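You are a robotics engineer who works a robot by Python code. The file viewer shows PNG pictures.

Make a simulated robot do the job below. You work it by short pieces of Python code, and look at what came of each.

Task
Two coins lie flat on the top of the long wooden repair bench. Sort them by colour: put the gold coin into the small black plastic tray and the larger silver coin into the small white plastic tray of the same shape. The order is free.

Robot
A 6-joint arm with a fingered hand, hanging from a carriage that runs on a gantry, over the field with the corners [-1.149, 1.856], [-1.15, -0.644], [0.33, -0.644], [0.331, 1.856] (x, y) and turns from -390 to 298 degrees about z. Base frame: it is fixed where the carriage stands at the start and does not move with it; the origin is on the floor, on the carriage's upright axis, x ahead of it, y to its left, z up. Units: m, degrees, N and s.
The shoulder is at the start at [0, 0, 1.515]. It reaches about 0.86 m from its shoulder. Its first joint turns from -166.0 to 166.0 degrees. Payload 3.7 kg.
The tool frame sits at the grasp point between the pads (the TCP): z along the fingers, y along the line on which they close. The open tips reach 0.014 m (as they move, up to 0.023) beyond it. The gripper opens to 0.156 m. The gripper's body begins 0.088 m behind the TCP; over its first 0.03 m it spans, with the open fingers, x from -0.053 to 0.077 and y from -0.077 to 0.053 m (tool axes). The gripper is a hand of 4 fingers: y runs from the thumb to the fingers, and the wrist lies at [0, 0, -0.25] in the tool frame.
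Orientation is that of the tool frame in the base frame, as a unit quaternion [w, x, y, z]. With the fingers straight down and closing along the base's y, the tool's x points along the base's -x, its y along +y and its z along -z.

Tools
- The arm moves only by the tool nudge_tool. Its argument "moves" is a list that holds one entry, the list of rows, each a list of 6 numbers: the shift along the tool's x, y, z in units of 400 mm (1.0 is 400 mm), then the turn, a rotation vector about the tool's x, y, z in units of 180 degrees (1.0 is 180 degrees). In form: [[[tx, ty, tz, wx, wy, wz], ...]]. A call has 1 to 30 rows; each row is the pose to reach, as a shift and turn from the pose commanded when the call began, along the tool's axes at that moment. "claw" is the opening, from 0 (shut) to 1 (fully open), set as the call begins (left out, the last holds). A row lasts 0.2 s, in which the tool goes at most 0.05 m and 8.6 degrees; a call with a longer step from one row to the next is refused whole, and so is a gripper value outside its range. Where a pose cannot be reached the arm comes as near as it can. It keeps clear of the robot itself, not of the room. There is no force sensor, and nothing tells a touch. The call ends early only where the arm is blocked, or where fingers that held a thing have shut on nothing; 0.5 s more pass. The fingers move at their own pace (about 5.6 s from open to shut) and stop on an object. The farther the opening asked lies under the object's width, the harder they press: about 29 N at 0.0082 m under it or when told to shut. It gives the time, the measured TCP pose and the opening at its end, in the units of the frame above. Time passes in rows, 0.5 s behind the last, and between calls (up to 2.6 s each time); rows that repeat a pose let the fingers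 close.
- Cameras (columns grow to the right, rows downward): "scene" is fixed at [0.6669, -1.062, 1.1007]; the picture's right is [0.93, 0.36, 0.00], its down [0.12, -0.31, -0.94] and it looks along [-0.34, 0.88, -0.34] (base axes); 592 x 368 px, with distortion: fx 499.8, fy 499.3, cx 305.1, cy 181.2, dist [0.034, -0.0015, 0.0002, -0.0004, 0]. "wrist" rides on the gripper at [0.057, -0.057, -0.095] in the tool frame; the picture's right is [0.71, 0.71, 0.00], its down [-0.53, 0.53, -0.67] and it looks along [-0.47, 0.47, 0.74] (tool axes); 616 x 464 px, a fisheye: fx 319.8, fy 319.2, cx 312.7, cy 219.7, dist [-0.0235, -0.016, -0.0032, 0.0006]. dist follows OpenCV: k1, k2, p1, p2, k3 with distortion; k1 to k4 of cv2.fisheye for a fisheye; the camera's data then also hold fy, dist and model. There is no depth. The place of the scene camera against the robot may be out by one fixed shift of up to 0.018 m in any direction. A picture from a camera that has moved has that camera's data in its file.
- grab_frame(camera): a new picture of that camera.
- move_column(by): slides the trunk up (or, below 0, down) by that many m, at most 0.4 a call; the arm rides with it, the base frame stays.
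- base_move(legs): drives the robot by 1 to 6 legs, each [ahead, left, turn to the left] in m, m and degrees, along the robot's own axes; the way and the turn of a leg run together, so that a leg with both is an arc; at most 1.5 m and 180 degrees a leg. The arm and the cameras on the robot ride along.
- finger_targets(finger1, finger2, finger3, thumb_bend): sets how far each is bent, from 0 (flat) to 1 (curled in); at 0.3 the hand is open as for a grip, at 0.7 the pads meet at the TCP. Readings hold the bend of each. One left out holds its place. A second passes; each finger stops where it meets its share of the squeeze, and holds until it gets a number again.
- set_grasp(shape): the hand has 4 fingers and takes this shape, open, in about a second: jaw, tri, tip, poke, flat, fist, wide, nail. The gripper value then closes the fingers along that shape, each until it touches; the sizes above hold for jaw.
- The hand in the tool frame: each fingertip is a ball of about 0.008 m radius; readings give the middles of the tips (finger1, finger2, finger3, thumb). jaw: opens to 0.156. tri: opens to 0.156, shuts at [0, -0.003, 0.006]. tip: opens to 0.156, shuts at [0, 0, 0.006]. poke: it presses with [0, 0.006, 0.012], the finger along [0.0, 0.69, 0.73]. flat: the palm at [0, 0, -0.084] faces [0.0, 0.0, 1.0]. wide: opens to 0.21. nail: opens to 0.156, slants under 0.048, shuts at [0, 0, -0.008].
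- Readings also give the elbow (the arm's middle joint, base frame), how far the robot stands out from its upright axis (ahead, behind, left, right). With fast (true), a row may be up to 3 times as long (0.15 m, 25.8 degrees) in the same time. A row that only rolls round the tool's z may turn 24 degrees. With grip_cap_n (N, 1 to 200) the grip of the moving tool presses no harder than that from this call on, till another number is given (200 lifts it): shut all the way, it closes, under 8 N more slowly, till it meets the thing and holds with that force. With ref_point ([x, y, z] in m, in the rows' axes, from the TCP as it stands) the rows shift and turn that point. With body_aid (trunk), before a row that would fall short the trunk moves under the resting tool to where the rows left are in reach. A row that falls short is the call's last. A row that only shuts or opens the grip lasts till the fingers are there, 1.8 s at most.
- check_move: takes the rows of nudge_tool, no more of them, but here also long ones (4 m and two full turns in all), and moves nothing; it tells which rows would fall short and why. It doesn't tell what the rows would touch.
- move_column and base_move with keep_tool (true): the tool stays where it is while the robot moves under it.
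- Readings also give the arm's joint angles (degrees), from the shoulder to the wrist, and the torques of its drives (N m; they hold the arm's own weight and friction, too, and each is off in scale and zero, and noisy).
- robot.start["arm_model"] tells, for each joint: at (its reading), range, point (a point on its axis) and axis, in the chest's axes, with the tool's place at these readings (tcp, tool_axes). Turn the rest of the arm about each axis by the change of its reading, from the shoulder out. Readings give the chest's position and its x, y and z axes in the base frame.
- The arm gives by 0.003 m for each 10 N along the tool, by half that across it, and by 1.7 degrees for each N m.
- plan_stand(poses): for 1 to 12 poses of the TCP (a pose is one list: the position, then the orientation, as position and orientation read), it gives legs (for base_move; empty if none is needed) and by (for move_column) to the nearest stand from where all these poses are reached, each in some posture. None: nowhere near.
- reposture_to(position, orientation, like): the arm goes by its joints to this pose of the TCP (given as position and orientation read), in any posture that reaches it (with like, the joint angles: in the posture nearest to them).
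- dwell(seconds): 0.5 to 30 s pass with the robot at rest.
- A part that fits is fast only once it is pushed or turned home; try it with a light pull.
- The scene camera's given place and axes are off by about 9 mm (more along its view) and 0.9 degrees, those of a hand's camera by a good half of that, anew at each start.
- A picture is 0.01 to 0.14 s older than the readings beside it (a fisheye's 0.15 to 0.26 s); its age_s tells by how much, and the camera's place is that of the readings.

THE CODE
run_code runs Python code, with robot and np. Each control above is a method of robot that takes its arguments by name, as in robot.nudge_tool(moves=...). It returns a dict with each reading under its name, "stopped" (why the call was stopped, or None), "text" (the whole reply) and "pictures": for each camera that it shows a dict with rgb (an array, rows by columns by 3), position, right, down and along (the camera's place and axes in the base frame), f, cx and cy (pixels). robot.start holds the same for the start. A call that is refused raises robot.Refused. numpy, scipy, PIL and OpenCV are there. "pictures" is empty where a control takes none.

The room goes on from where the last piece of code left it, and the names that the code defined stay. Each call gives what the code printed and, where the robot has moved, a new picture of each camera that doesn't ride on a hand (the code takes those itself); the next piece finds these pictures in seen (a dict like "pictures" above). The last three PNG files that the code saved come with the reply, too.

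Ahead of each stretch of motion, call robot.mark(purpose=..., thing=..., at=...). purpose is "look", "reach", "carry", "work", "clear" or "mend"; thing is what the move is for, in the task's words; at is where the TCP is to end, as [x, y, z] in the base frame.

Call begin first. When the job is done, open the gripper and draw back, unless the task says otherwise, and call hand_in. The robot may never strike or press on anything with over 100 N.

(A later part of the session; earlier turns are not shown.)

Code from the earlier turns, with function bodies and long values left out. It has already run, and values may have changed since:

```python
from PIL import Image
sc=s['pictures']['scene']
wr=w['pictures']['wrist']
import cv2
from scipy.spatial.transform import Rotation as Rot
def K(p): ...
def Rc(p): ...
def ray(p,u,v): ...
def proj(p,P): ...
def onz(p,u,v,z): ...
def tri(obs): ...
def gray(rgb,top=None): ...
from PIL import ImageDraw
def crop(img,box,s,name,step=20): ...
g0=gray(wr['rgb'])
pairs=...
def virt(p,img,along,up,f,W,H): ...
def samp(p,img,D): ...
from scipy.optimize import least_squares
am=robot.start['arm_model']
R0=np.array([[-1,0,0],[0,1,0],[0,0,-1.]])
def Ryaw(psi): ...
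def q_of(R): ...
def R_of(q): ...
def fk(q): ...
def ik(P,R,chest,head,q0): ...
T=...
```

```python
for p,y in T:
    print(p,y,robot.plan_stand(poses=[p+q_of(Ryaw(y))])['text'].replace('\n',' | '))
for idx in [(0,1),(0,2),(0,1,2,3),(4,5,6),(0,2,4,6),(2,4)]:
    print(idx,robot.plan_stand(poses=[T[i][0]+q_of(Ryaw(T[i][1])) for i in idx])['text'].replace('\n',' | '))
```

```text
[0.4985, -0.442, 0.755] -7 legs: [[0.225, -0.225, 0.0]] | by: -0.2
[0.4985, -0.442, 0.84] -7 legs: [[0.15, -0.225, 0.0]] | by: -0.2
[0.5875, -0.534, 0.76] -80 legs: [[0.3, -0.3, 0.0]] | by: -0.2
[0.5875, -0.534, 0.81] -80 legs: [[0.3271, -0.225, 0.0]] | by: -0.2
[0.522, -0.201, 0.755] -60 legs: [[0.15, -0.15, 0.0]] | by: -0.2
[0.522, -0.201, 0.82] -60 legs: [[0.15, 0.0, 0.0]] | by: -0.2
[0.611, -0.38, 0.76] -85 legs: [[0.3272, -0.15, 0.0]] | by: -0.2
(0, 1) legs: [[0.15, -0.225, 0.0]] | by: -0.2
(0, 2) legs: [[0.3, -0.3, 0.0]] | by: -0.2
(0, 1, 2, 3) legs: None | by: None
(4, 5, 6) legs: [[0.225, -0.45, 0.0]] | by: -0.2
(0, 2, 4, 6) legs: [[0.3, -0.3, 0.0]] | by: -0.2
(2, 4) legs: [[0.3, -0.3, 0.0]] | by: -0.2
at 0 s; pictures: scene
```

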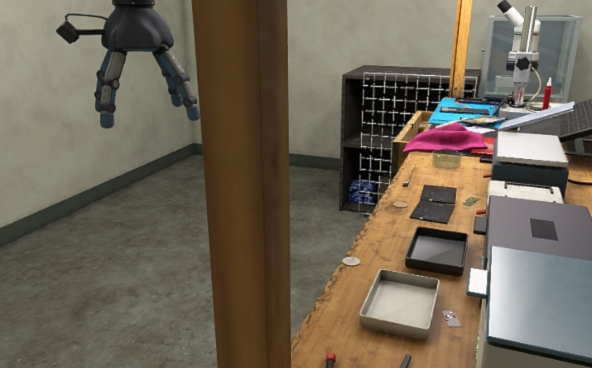

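```python
robot.mark(purpose='reach',thing='silver coin',at=[0.4985,-0.442,0.755])
r=robot.set_grasp(shape='nail'); print(r['text'])
cmdP=np.array([0.1527,-0.412,0.9435]); cmdR=R0.copy()
def rows_of(poses,P0,Rr):
    return [[*map(float,Rr.T@(np.array(P)-P0)/0.4),*map(float,Rot.from_matrix(Rr.T@R).as_rotvec()/np.pi)] for P,R in poses]
for goal in ([0.1527,-0.082,0.9435],[0.2,-0.11,0.88],[0.21,-0.43,0.93]):
    ps=[(cmdP+(np.array(goal)-cmdP)*s,R0) for s in np.linspace(0,1,13)[1:]]
    print(goal,robot.check_move(moves=[rows_of(ps,cmdP,cmdR)])['text'])
w1=robot.grab_frame(camera='wrist')['pictures']['wrist']
crop(gray(w1['rgb']),(0,0,616,464),2,'a.png',50)
```

```text
t: 0.9
position: [0.1524, -0.4111, 0.9433]
orientation: [-0.001, -0.001, 1.0, 0.0]
width: 0.1562
shape: nail
bend: [0.07, 0.3, 0.07, 0.25]
fingertips: [[0.1131, 0.0002, -0.0098], [0.0008, 0.0858, 0.006], [-0.1127, 0.0002, -0.0092], [-0.0001, -0.0863, 0.0059]]
joint angles: [75.3, 27.1, 0.0, 62.9, -36.5, -90.0, -128.8]
joint torques: [1.8, 13.1, -0.46, 6.79, 0.2, 0.12, 0.13]
elbow: [0.0466, -0.1784, 1.2306]
trunk travel left (down, up): [-0.662, 0.017]
robot x, y, heading: [0.0057, -0.0003, -0.1]
stands out: [0.294, 0.094, 0.094, 0.507]
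chest position: [0.0002, -0.0005, 1.5152]
chest axes: [[1.0, 0.0, 0.0], [0.0, 1.0, 0.0], [0.0, 0.0, 1.0]]
[0.1527, -0.082, 0.9435] would fall short: row 2, 3, 4, 5, 6, 7, 8, 9, 10, 11, 12 (row 2: joint 4 at its end (1 is at the shoulder); short by 0.004 m and 0.0 degrees; another posture of the arm reaches the last pose; with body_aid the robot looks for a place from which the rows are in reach)
fingertips at the last pose, as now bent (base frame): [[0.04, -0.082, 0.954], [0.153, 0.004, 0.938], [0.266, -0.082, 0.954], [0.153, -0.168, 0.938]]
[0.2, -0.11, 0.88] would fall short: row 5, 6, 7, 8, 11 (row 5: joint 4 at its end (1 is at the shoulder); short by 0.019 m and 0.0 degrees; another posture of the arm reaches the last pose; with body_aid the robot looks for a place from which the rows are in reach)
fingertips at the last pose, as now bent (base frame): [[0.087, -0.11, 0.89], [0.2, -0.024, 0.874], [0.313, -0.11, 0.89], [0.2, -0.196, 0.874]]
[0.21, -0.43, 0.93] every row is in reach
fingertips at the last pose, as now bent (base frame): [[0.097, -0.43, 0.94], [0.21, -0.344, 0.924], [0.323, -0.43, 0.94], [0.21, -0.516, 0.924]]
at 1 s; pictures: scene, a.png
```

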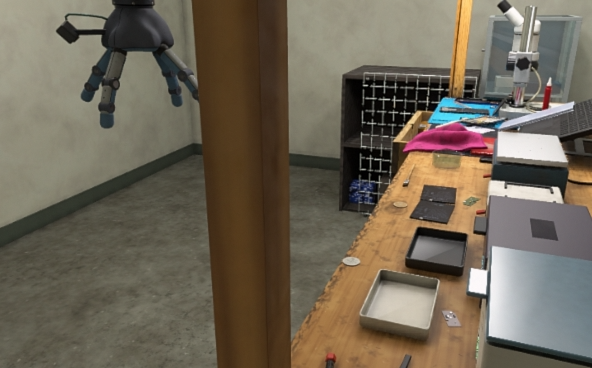

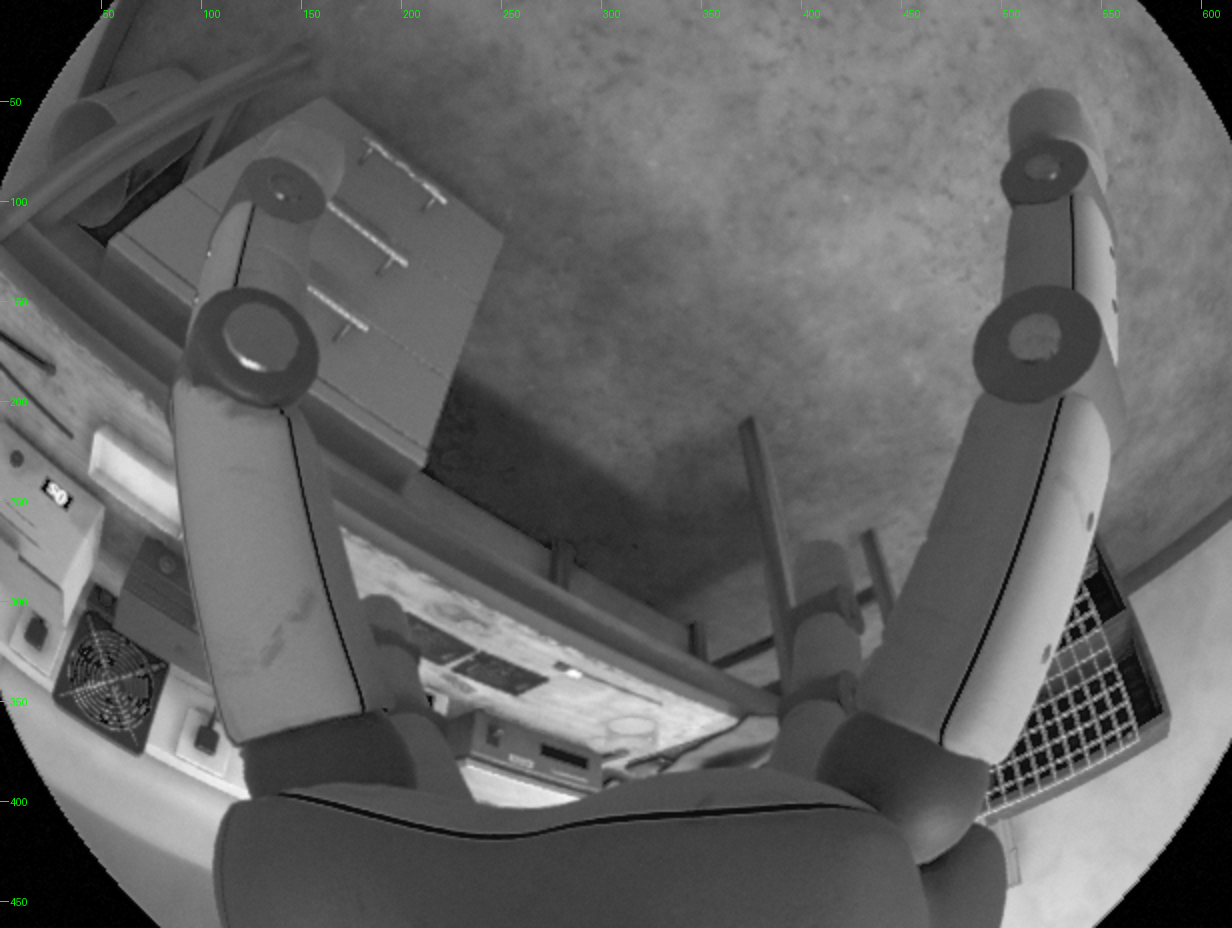

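```python
def bez(pts,n,ease=True):
    pts=np.array(pts,float);out=[]
    for s in np.linspace(0,1,n+1)[1:]:
        if ease: s=0.5*s+0.5*(3*s*s-2*s**3)
        p=pts.copy()
        while len(p)>1: p=p[:-1]*(1-s)+p[1:]*s
        out.append(p[0])
    return out
def P4(l): return [(np.array(p[:3]),Ryaw(p[3])) for p in l]
path=P4(bez([[0.1527,-0.412,0.9435,0],[0.20,-0.425,0.94,-3],[0.19,-0.40,0.875,-7]],8))
print(robot.check_move(moves=[rows_of(path,cmdP,cmdR)])['text'])
more=P4(bez([[0.19,-0.40,0.875,-7],[0.19,-0.09,0.875,-7]],15))
print(robot.check_move(moves=[rows_of(path+more,cmdP,cmdR)])['text'])
for p,R in path: print(p,np.hypot(*p[:2]))
for ch,hd in [((0.31,-0.36,1.455),0),((0.31,-0.36,1.47),0)]:
    for p,y in T:
        az=np.degrees(np.arctan2(p[1]-ch[1],p[0]-ch[0]))
        print('  ',p,y,ik(p,Ryaw(y),np.array(ch),hd,[hd-az,30,40,0,-70,-165+(az+75)-y]))
```

```text
every row is in reach
fingertips at the last pose, as now bent (base frame): [[0.078, -0.386, 0.885], [0.201, -0.315, 0.869], [0.302, -0.414, 0.885], [0.18, -0.485, 0.869]]
every row is in reach
fingertips at the last pose, as now bent (base frame): [[0.078, -0.076, 0.885], [0.201, -0.005, 0.869], [0.302, -0.104, 0.885], [0.18, -0.175, 0.869]]
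[ 0.1602 -0.4139  0.9425] 0.44385042259085244
[ 0.1696 -0.4157  0.9395] 0.44896024807708
[ 0.1786 -0.4164  0.9337] 0.45311156166250266
[ 0.1857 -0.4155  0.9246] 0.4550993909301571
[ 0.1901 -0.4127  0.9126] 0.4544034855018592
[ 0.1917 -0.4086  0.8989] 0.45132328492535956
[ 0.1913 -0.4039  0.8855] 0.44693034656774844
[ 0.19  -0.4    0.875] 0.44283179650969057
   [0.4985, -0.442, 0.755] -7 (array([  23.5,  -12.4,   85.5,    0. ,  -73.1, -106.5]), np.float64(0.0))
   [0.4985, -0.442, 0.84] -7 (array([  23.5,  -16.2,  107.5,    0. ,  -91.3, -106.5]), np.float64(0.0))
   [0.5875, -0.534, 0.76] -80 (array([ 32.1,   8.6,  63.7,   0. , -72.3, -42.1]), np.float64(0.0))
   [0.5875, -0.534, 0.81] -80 (array([ 32.1,   5.3,  79.3,   0. , -84.6, -42.1]), np.float64(0.0))
   [0.522, -0.201, 0.755] -60 (array([-36.9,  -2.5,  76. ,   0. , -73.5,   6.9]), np.float64(0.0))
   [0.522, -0.201, 0.82] -60 (array([-36.9,  -5.8,  94. ,   0. , -88.2,   6.9]), np.float64(0.0))
   [0.611, -0.38, 0.76] -85 (array([  3.8,   3.6,  70.1,   0. , -73.7,  -8.8]), np.float64(0.0))
   [0.4985, -0.442, 0.755] -7 (array([  23.5,  -11.2,   80.9,    0. ,  -69.7, -106.5]), np.float64(0.0))
   [0.4985, -0.442, 0.84] -7 (array([  23.5,  -15.8,  104. ,    0. ,  -88.2, -106.5]), np.float64(0.0))
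   [0.5875, -0.534, 0.76] -80 (array([ 32.1,  10.1,  57.9,   0. , -68.1, -42.1]), np.float64(0.0))
   [0.5875, -0.534, 0.81] -80 (array([ 32.1,   6. ,  75. ,   0. , -81.1, -42.1]), np.float64(0.0))
   [0.522, -0.201, 0.755] -60 (array([-36.9,  -1.2,  71. ,   0. , -69.8,   6.9]), np.float64(0.0))
   [0.522, -0.201, 0.82] -60 (array([-36.9,  -5.3,  90.2,   0. , -84.9,   6.9]), np.float64(0.0))
   [0.611, -0.38, 0.76] -85 (array([  3.8,   5. ,  64.8,   0. , -69.8,  -8.8]), np.float64(0.0))
at 1 s; pictures: scene
```

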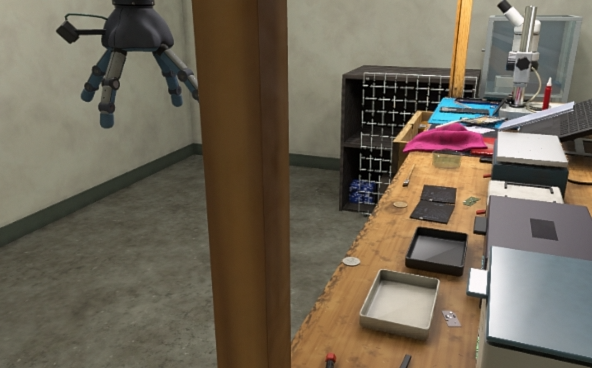

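```python
log=[]
def go(poses,**kw):
    global cmdP,cmdR
    r=robot.nudge_tool(moves=[rows_of(poses,cmdP,cmdR)],**kw)
    cmdP,cmdR=np.array(poses[-1][0],float),poses[-1][1]
    log.append(r);return r
def brief(r):
    for k in ('t','stopped','position','orientation','width','bend','fingertips','joint angles','joint torques','chest position'): print(k,r.get(k),end=' | ')
    print()
def wpic(): return robot.grab_frame(camera='wrist')['pictures']['wrist']
def spic(): return robot.grab_frame(camera='scene')['pictures']['scene']
r=go(path,claw=0.231); brief(r)
assert r['stopped'] is None
w2=wpic()
r=robot.base_move(legs=[[0.28,-0.03,0]]); print(r['text'])
w3=wpic(); s3=spic(); r3=r
crop(gray(w2['rgb']),(0,0,616,464),2,'b.png',50)
crop(gray(w3['rgb']),(0,0,616,464),2,'a.png',50)
```

```text
t 3.0 | stopped None | position [0.1897, -0.3979, 0.8752] | orientation [0.001, 0.062, 0.998, 0.001] | width 0.0508 | bend [0.05, 0.63, 0.05, 0.47] | fingertips [[0.1148, -0.0004, -0.0108], [-0.0003, 0.0296, -0.0068], [-0.1138, -0.0001, -0.0113], [0.0, -0.0355, -0.0013]] | joint angles [64.6, 29.6, 0.0, 43.3, -0.5, -72.9, -147.1] | joint torques [1.61, 12.72, -0.37, 6.66, 0.16, 0.08, 0.13] | chest position [0.0002, -0.0005, 1.5152] | 
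t: 9.4
position: [0.4606, -0.4261, 0.8752]
orientation: [0.002, 0.059, 0.998, 0.001]
width: 0.0361
shape: nail
bend: [0.03, 0.66, 0.0, 0.54]
fingertips: [[0.1148, -0.0004, -0.0108], [0.0006, 0.0263, -0.0078], [-0.115, 0.0002, -0.0111], [-0.0004, -0.0258, -0.0084]]
joint angles: [64.7, 29.6, 0.0, 43.4, -0.5, -72.9, -147.2]
joint torques: [1.41, 13.11, -0.32, 6.6, 0.17, 0.13, 0.1]
elbow: [0.3527, -0.2103, 1.2376]
trunk travel left (down, up): [-0.662, 0.017]
robot x, y, heading: [0.2676, -0.0283, 0.6]
stands out: [0.316, 0.094, 0.094, 0.477]
chest position: [0.2688, -0.0292, 1.5146]
chest axes: [[1.0, 0.003, 0.0], [-0.003, 1.0, 0.0], [0.0, 0.0, 1.0]]
stopped in leg 1: the robot was blocked (the scanner: something stands in the base's way); the commanded pose is now the measured one
at 9 s; pictures: scene, b.png, a.png
```

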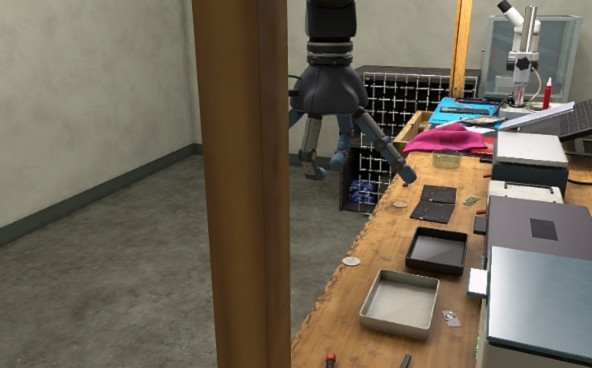

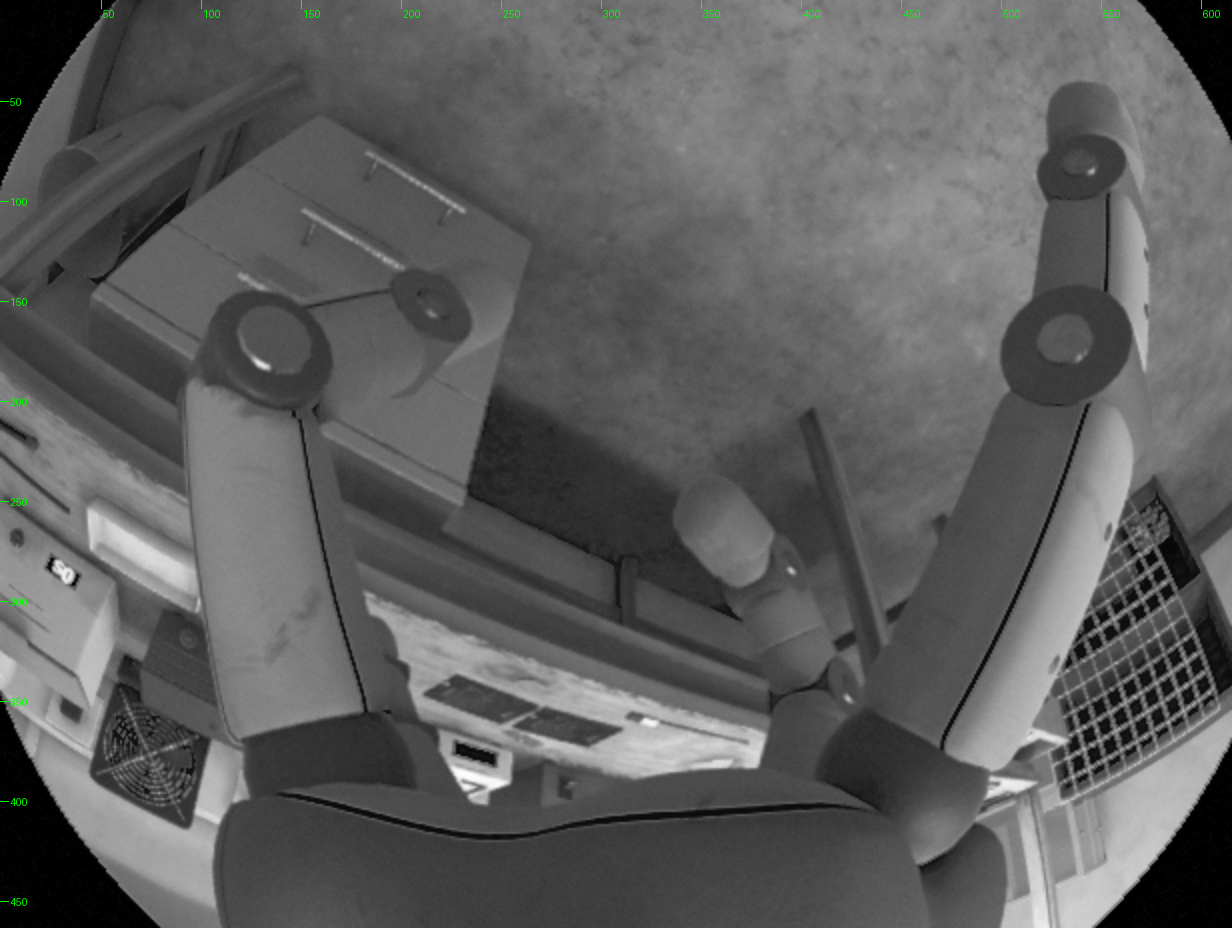

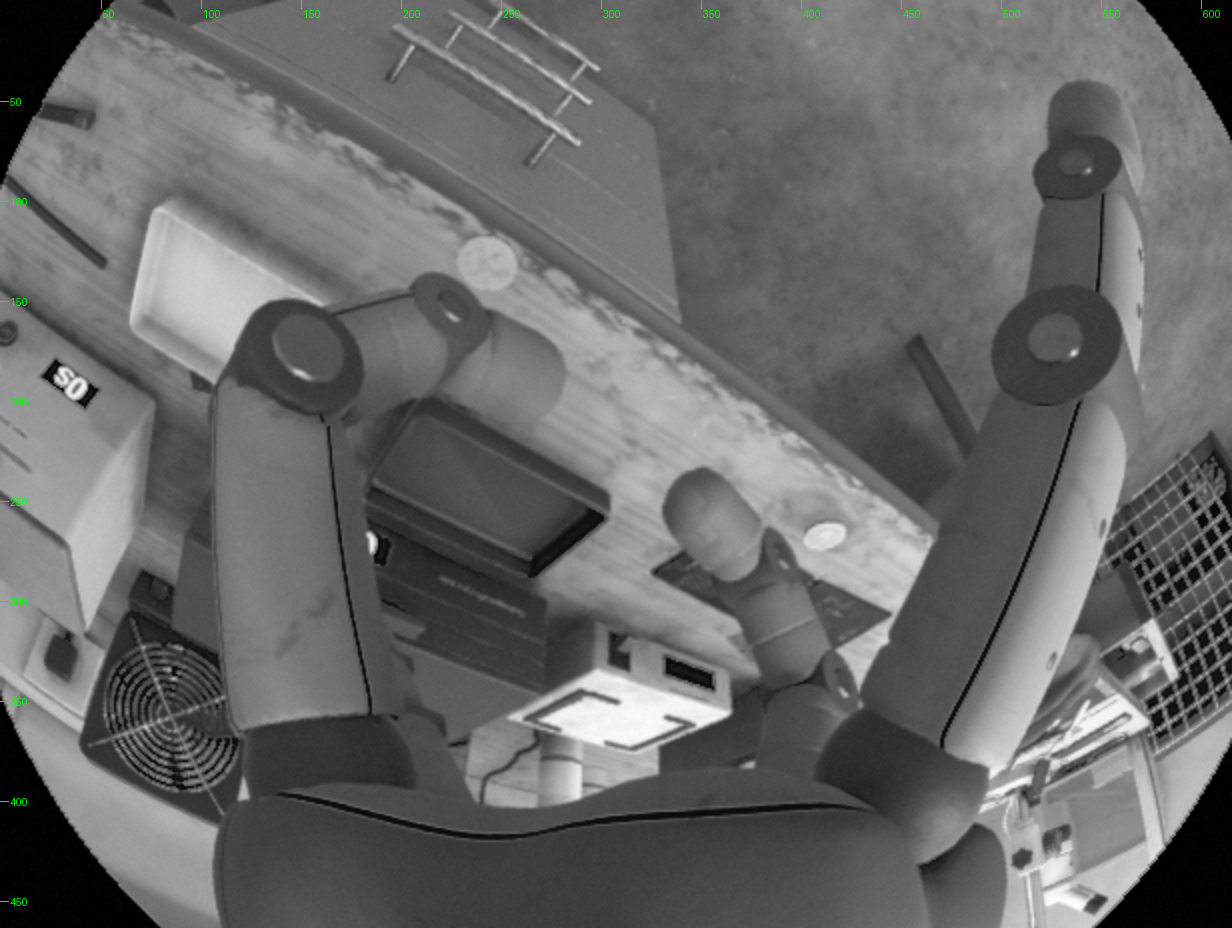

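```python
a=virt(w2,gray(w2['rgb']),[0.1,1,0],[0,0,1],900,600,800);b=virt(w3,gray(w3['rgb']),[0.0,1,0],[0,0,1],900,600,800)
Image.fromarray(np.hstack([a,b])).save('a.png')
a=virt(w2,gray(w2['rgb']),[1,-0.2,0],[0,0,1],900,600,800);b=virt(w3,gray(w3['rgb']),[1,-0.2,0],[0,0,1],900,600,800)
Image.fromarray(np.hstack([a,b])).save('b.png')
print('far post foot',onz(w2,403,204,0),onz(w3,456,168,0),tri([(w2,403,204),(w3,456,168),(wr,373,209)]), ray(w2,522,463))
print('silver',tri([(w3,243.3,131.3),(sc,351,260.7)]))
print('gold',tri([(w3,412,267.5),(sc,399.8,204)]))
print('pad corner',tri([(w3,446,306),(wr,274.5,339.3),(w2,311,364.5)]),tri([(w3,325.3,286),(w2,211.5,346)]))
crop(s3['rgb'],(270,0,490,220),5,'c.png')
```

```text
far post foot [0.5247 0.3233 0.    ] [0.532  0.3294 0.    ] (array([ 0.5348,  0.3453, -0.0216]), [array([0.5, 0.8]), array([-0.3, -0.3]), array([-0.2, -0.4])]) [0.2965 0.9519 0.0767]
silver (array([ 0.5053, -0.4561,  0.7609]), [array([ 0.4, -4.5]), array([ 2.1, -1.1])])
gold (array([ 0.5293, -0.2416,  0.767 ]), [array([-0. , -0.5]), array([ 0.2, -0.2])])
pad corner (array([ 0.5656, -0.1074,  0.748 ]), [array([-0.3, -1. ]), array([-0.5,  0.5]), array([0.8, 0.1])]) (array([ 0.628 , -0.2778,  0.7463]), [array([-0.9, -1.6]), array([0.6, 1.1])])
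at 9 s; pictures: a.png, b.png, c.png
```

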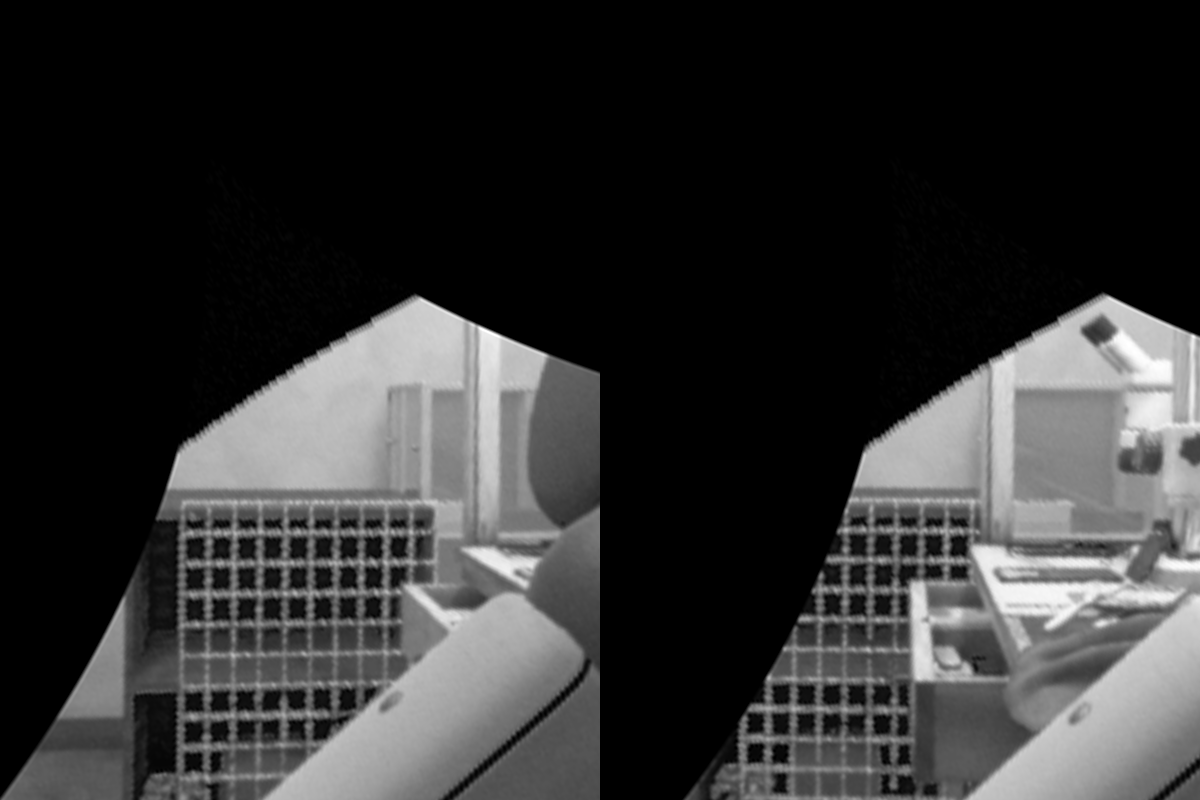

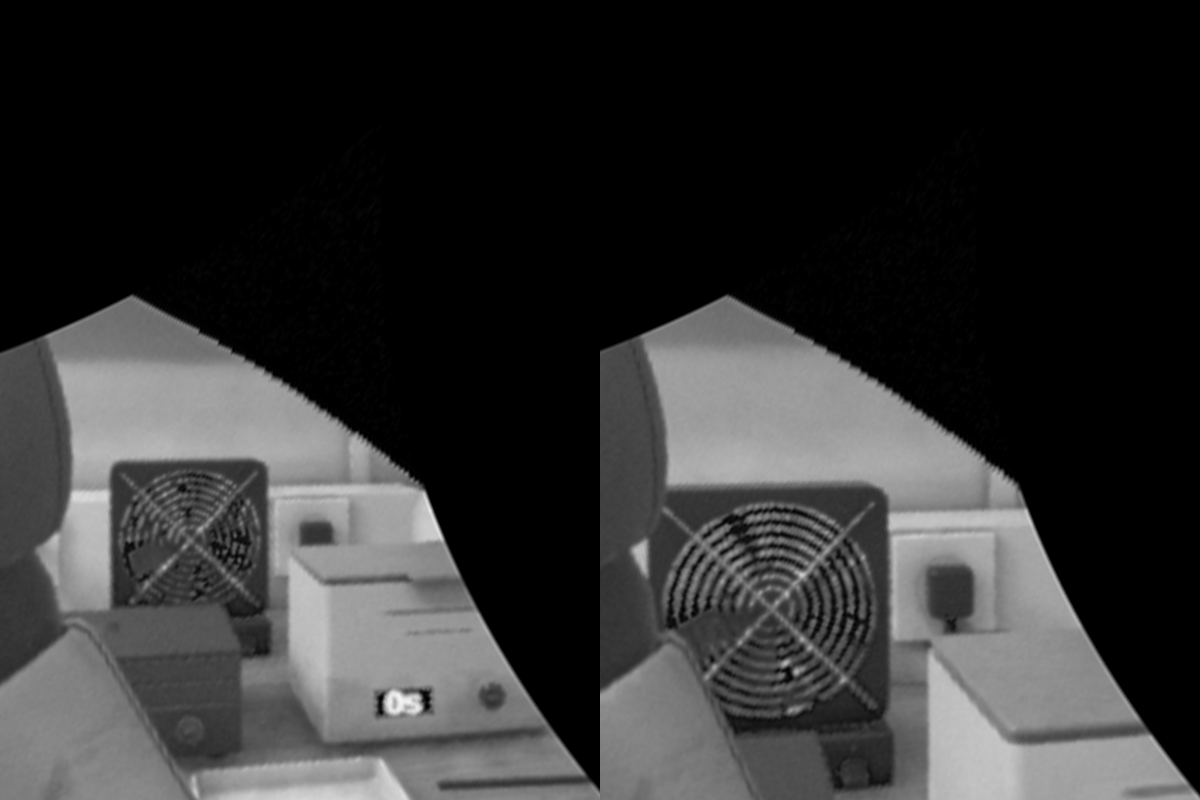

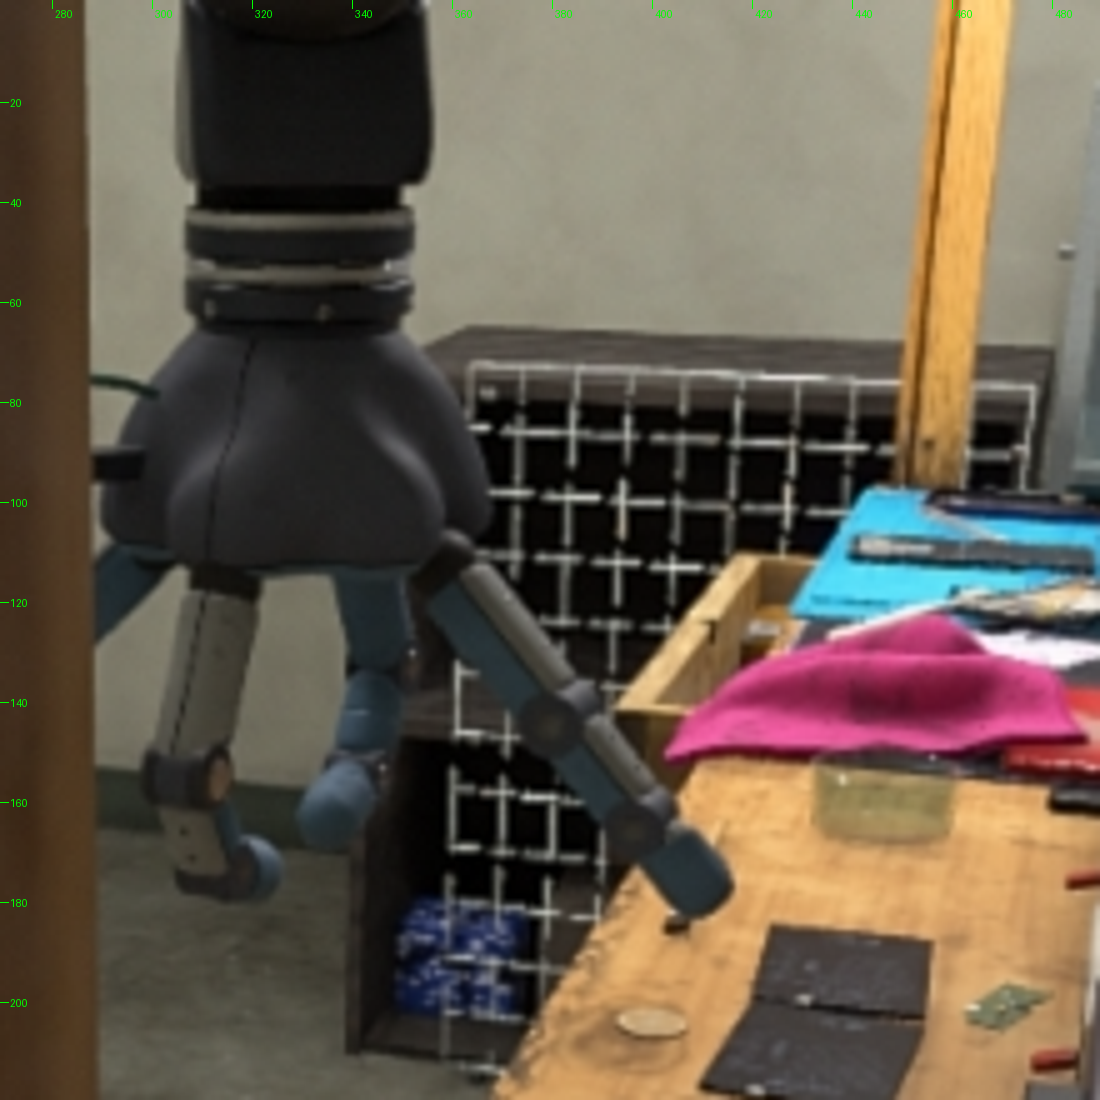

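```python
r=robot.base_move(legs=[[-0.01,-0.34,0]],keep_tool=True); print(r['text'])
w4=wpic(); r4=r
def overlay(p,r,name,box=(0,0,616,464),s=2,extra=[]):
    im=crop(gray(p['rgb']) if p['model']=='fisheye' else p['rgb'],box,s,name,50 if s<4 else 20); d=ImageDraw.Draw(im)
    R=R_of(r['orientation']);P=np.array(r['position'])
    tp=lambda X: tuple((proj(p,X)-box[:2]+0.5)*s)
    for f in r['fingertips']:
        C=P+R@np.array(f); v=C-p['position'];v/=np.linalg.norm(v);a=np.cross(v,[0.3,0.2,1]);a/=np.linalg.norm(a);b=np.cross(v,a)
        d.line([tp(C+0.008*(a*np.cos(t)+b*np.sin(t))) for t in np.linspace(0,6.29,30)],fill=(255,0,0))
    for L in extra: d.line([tp(X) for X in L],fill=(0,255,255))
    im.save(name)
overlay(wr,robot.start,'a.png'); overlay(w4,r4,'b.png'); overlay(s3,r3,'c.png',(280,100,440,220),7)
```

```text
t: 16.8
position: [0.4599, -0.4294, 0.8757]
orientation: [0.001, 0.061, 0.998, 0.001]
width: 0.0361
shape: nail
bend: [0.03, 0.66, 0.0, 0.54]
fingertips: [[0.1148, -0.0004, -0.0108], [0.0006, 0.0263, -0.0078], [-0.115, 0.0002, -0.0111], [-0.0004, -0.0258, -0.0084]]
joint angles: [17.0, -15.1, 0.0, 101.4, -1.3, -86.2, -98.7]
joint torques: [1.86, 1.77, -0.43, 6.9, 0.08, 0.13, 0.16]
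elbow: [0.2076, -0.3531, 1.1781]
trunk travel left (down, up): [-0.662, 0.017]
robot x, y, heading: [0.26, -0.3708, -0.1]
stands out: [0.326, 0.113, 0.094, 0.137]
chest position: [0.2608, -0.3702, 1.5154]
chest axes: [[1.0, -0.0001, 0.0], [0.0001, 1.0, 0.0], [0.0, 0.0, 1.0]]
at 17 s; pictures: scene, a.png, b.png, c.png
```

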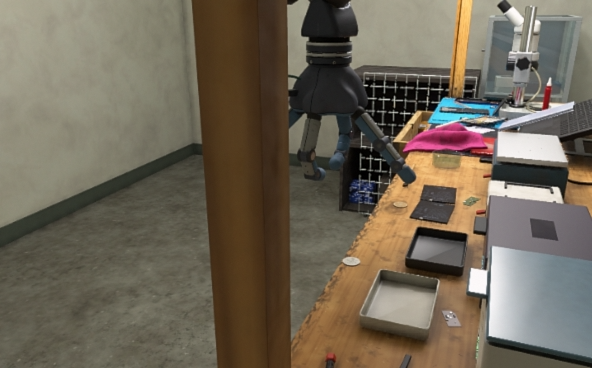

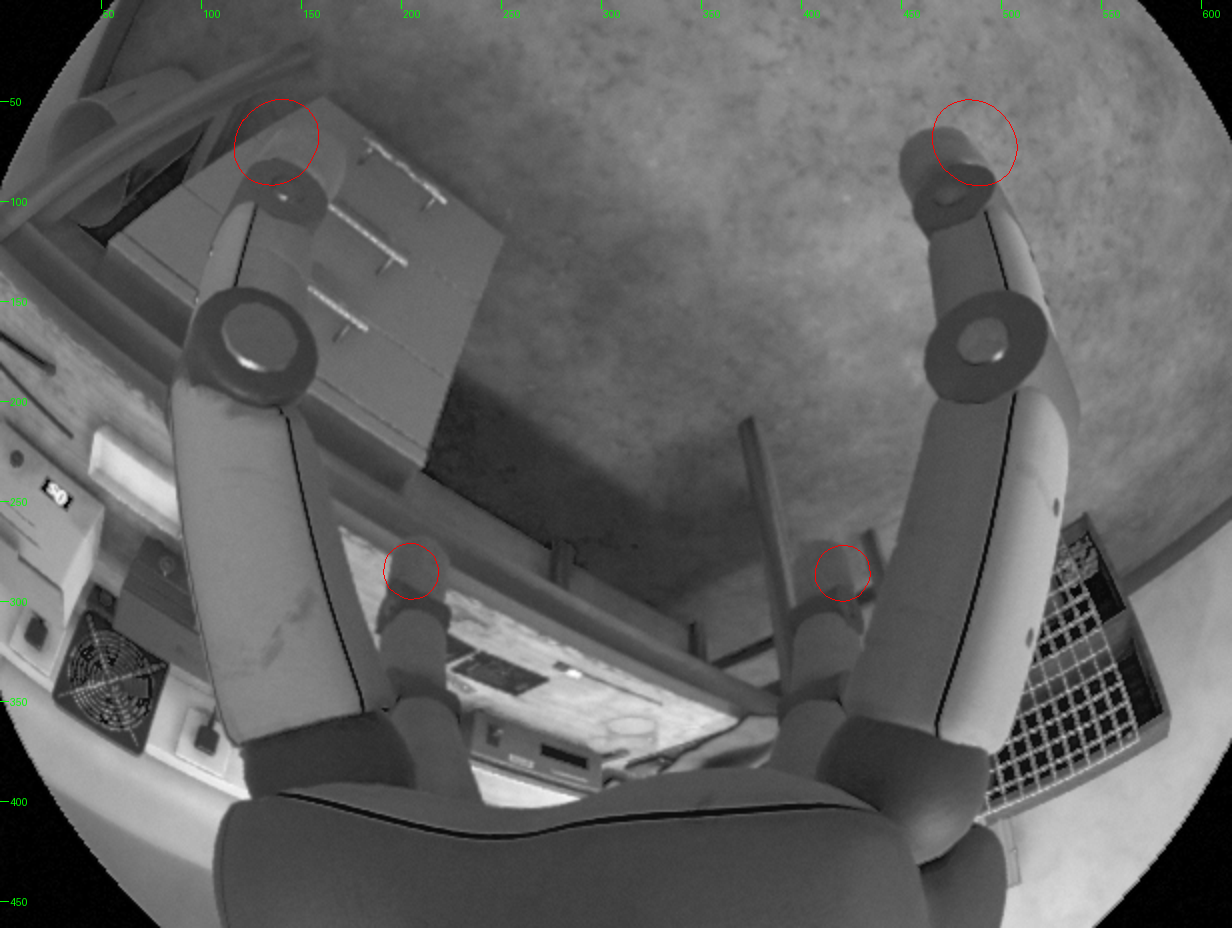

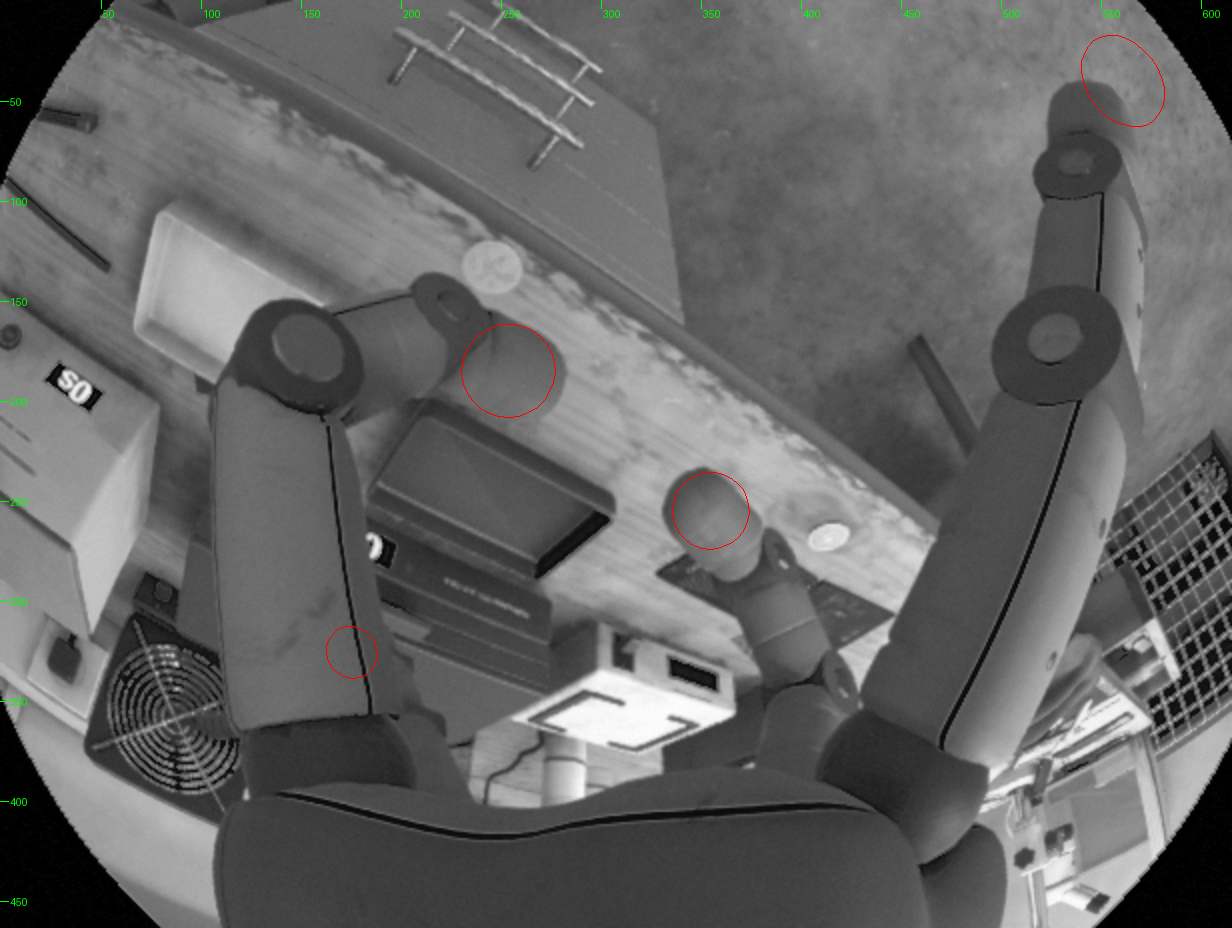

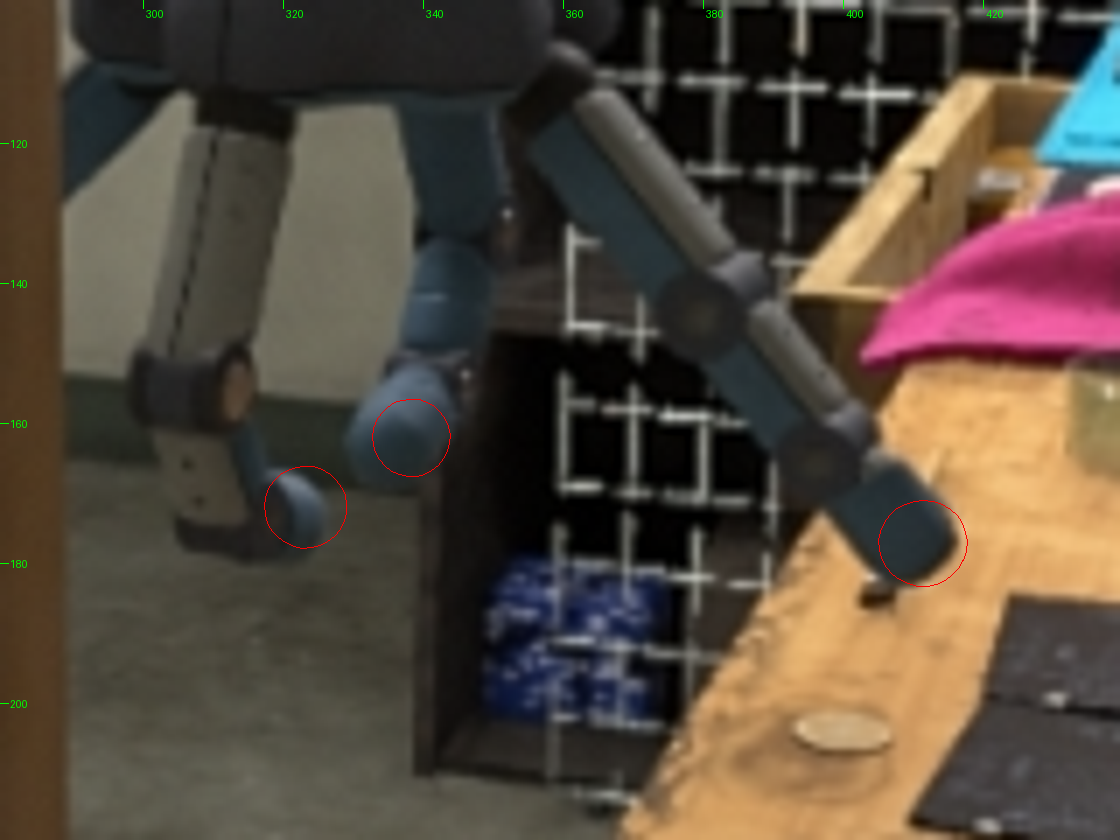

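```python
r=robot.move_column(by=-0.065); print(r['text'])
w5=wpic(); s5=spic(); r5=r
crop(gray(w5['rgb']),(0,0,616,464),2,'a.png',50)
def enh(p,box):
    g=p['rgb'][...,1].astype(float); c=g[box[1]:box[3],box[0]:box[2]]; lo,hi=np.percentile(c,[0.5,99.5])
    return (np.clip((g-lo)/(hi-lo),0,1)*255).astype(np.uint8)
ims=[crop(enh(wr,b),b,7,'t.png',10) for b in [(110,50,190,130),(430,50,510,130),(170,250,250,330),(370,250,450,330)]]
Image.fromarray(np.vstack([np.hstack(ims[:2]),np.hstack(ims[2:])])).save('b.png')
import os; os.remove('t.png')
```

```text
t: 18.8
position: [0.4595, -0.4277, 0.8468]
orientation: [0.001, 0.061, 0.998, 0.001]
width: 0.0361
shape: nail
bend: [0.03, 0.66, 0.0, 0.54]
fingertips: [[0.1148, -0.0004, -0.0108], [0.0006, 0.0263, -0.0078], [-0.115, 0.0002, -0.0111], [-0.0004, -0.0258, -0.0084]]
joint angles: [17.0, -15.0, 0.0, 99.8, -1.3, -84.8, -98.7]
joint torques: [1.58, 1.85, -0.27, 7.0, 0.08, 0.04, 0.19]
elbow: [0.21, -0.3539, 1.1563]
trunk travel left (down, up): [-0.64, 0.039]
robot x, y, heading: [0.2602, -0.3708, -0.1]
stands out: [0.325, 0.113, 0.094, 0.137]
chest position: [0.2598, -0.3705, 1.492]
chest axes: [[1.0, -0.0001, 0.0], [0.0001, 1.0, 0.0], [0.0, 0.0, 1.0]]
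stopped: the arm was blocked; the commanded pose is now the measured one
at 19 s; pictures: scene, a.png, b.png
```

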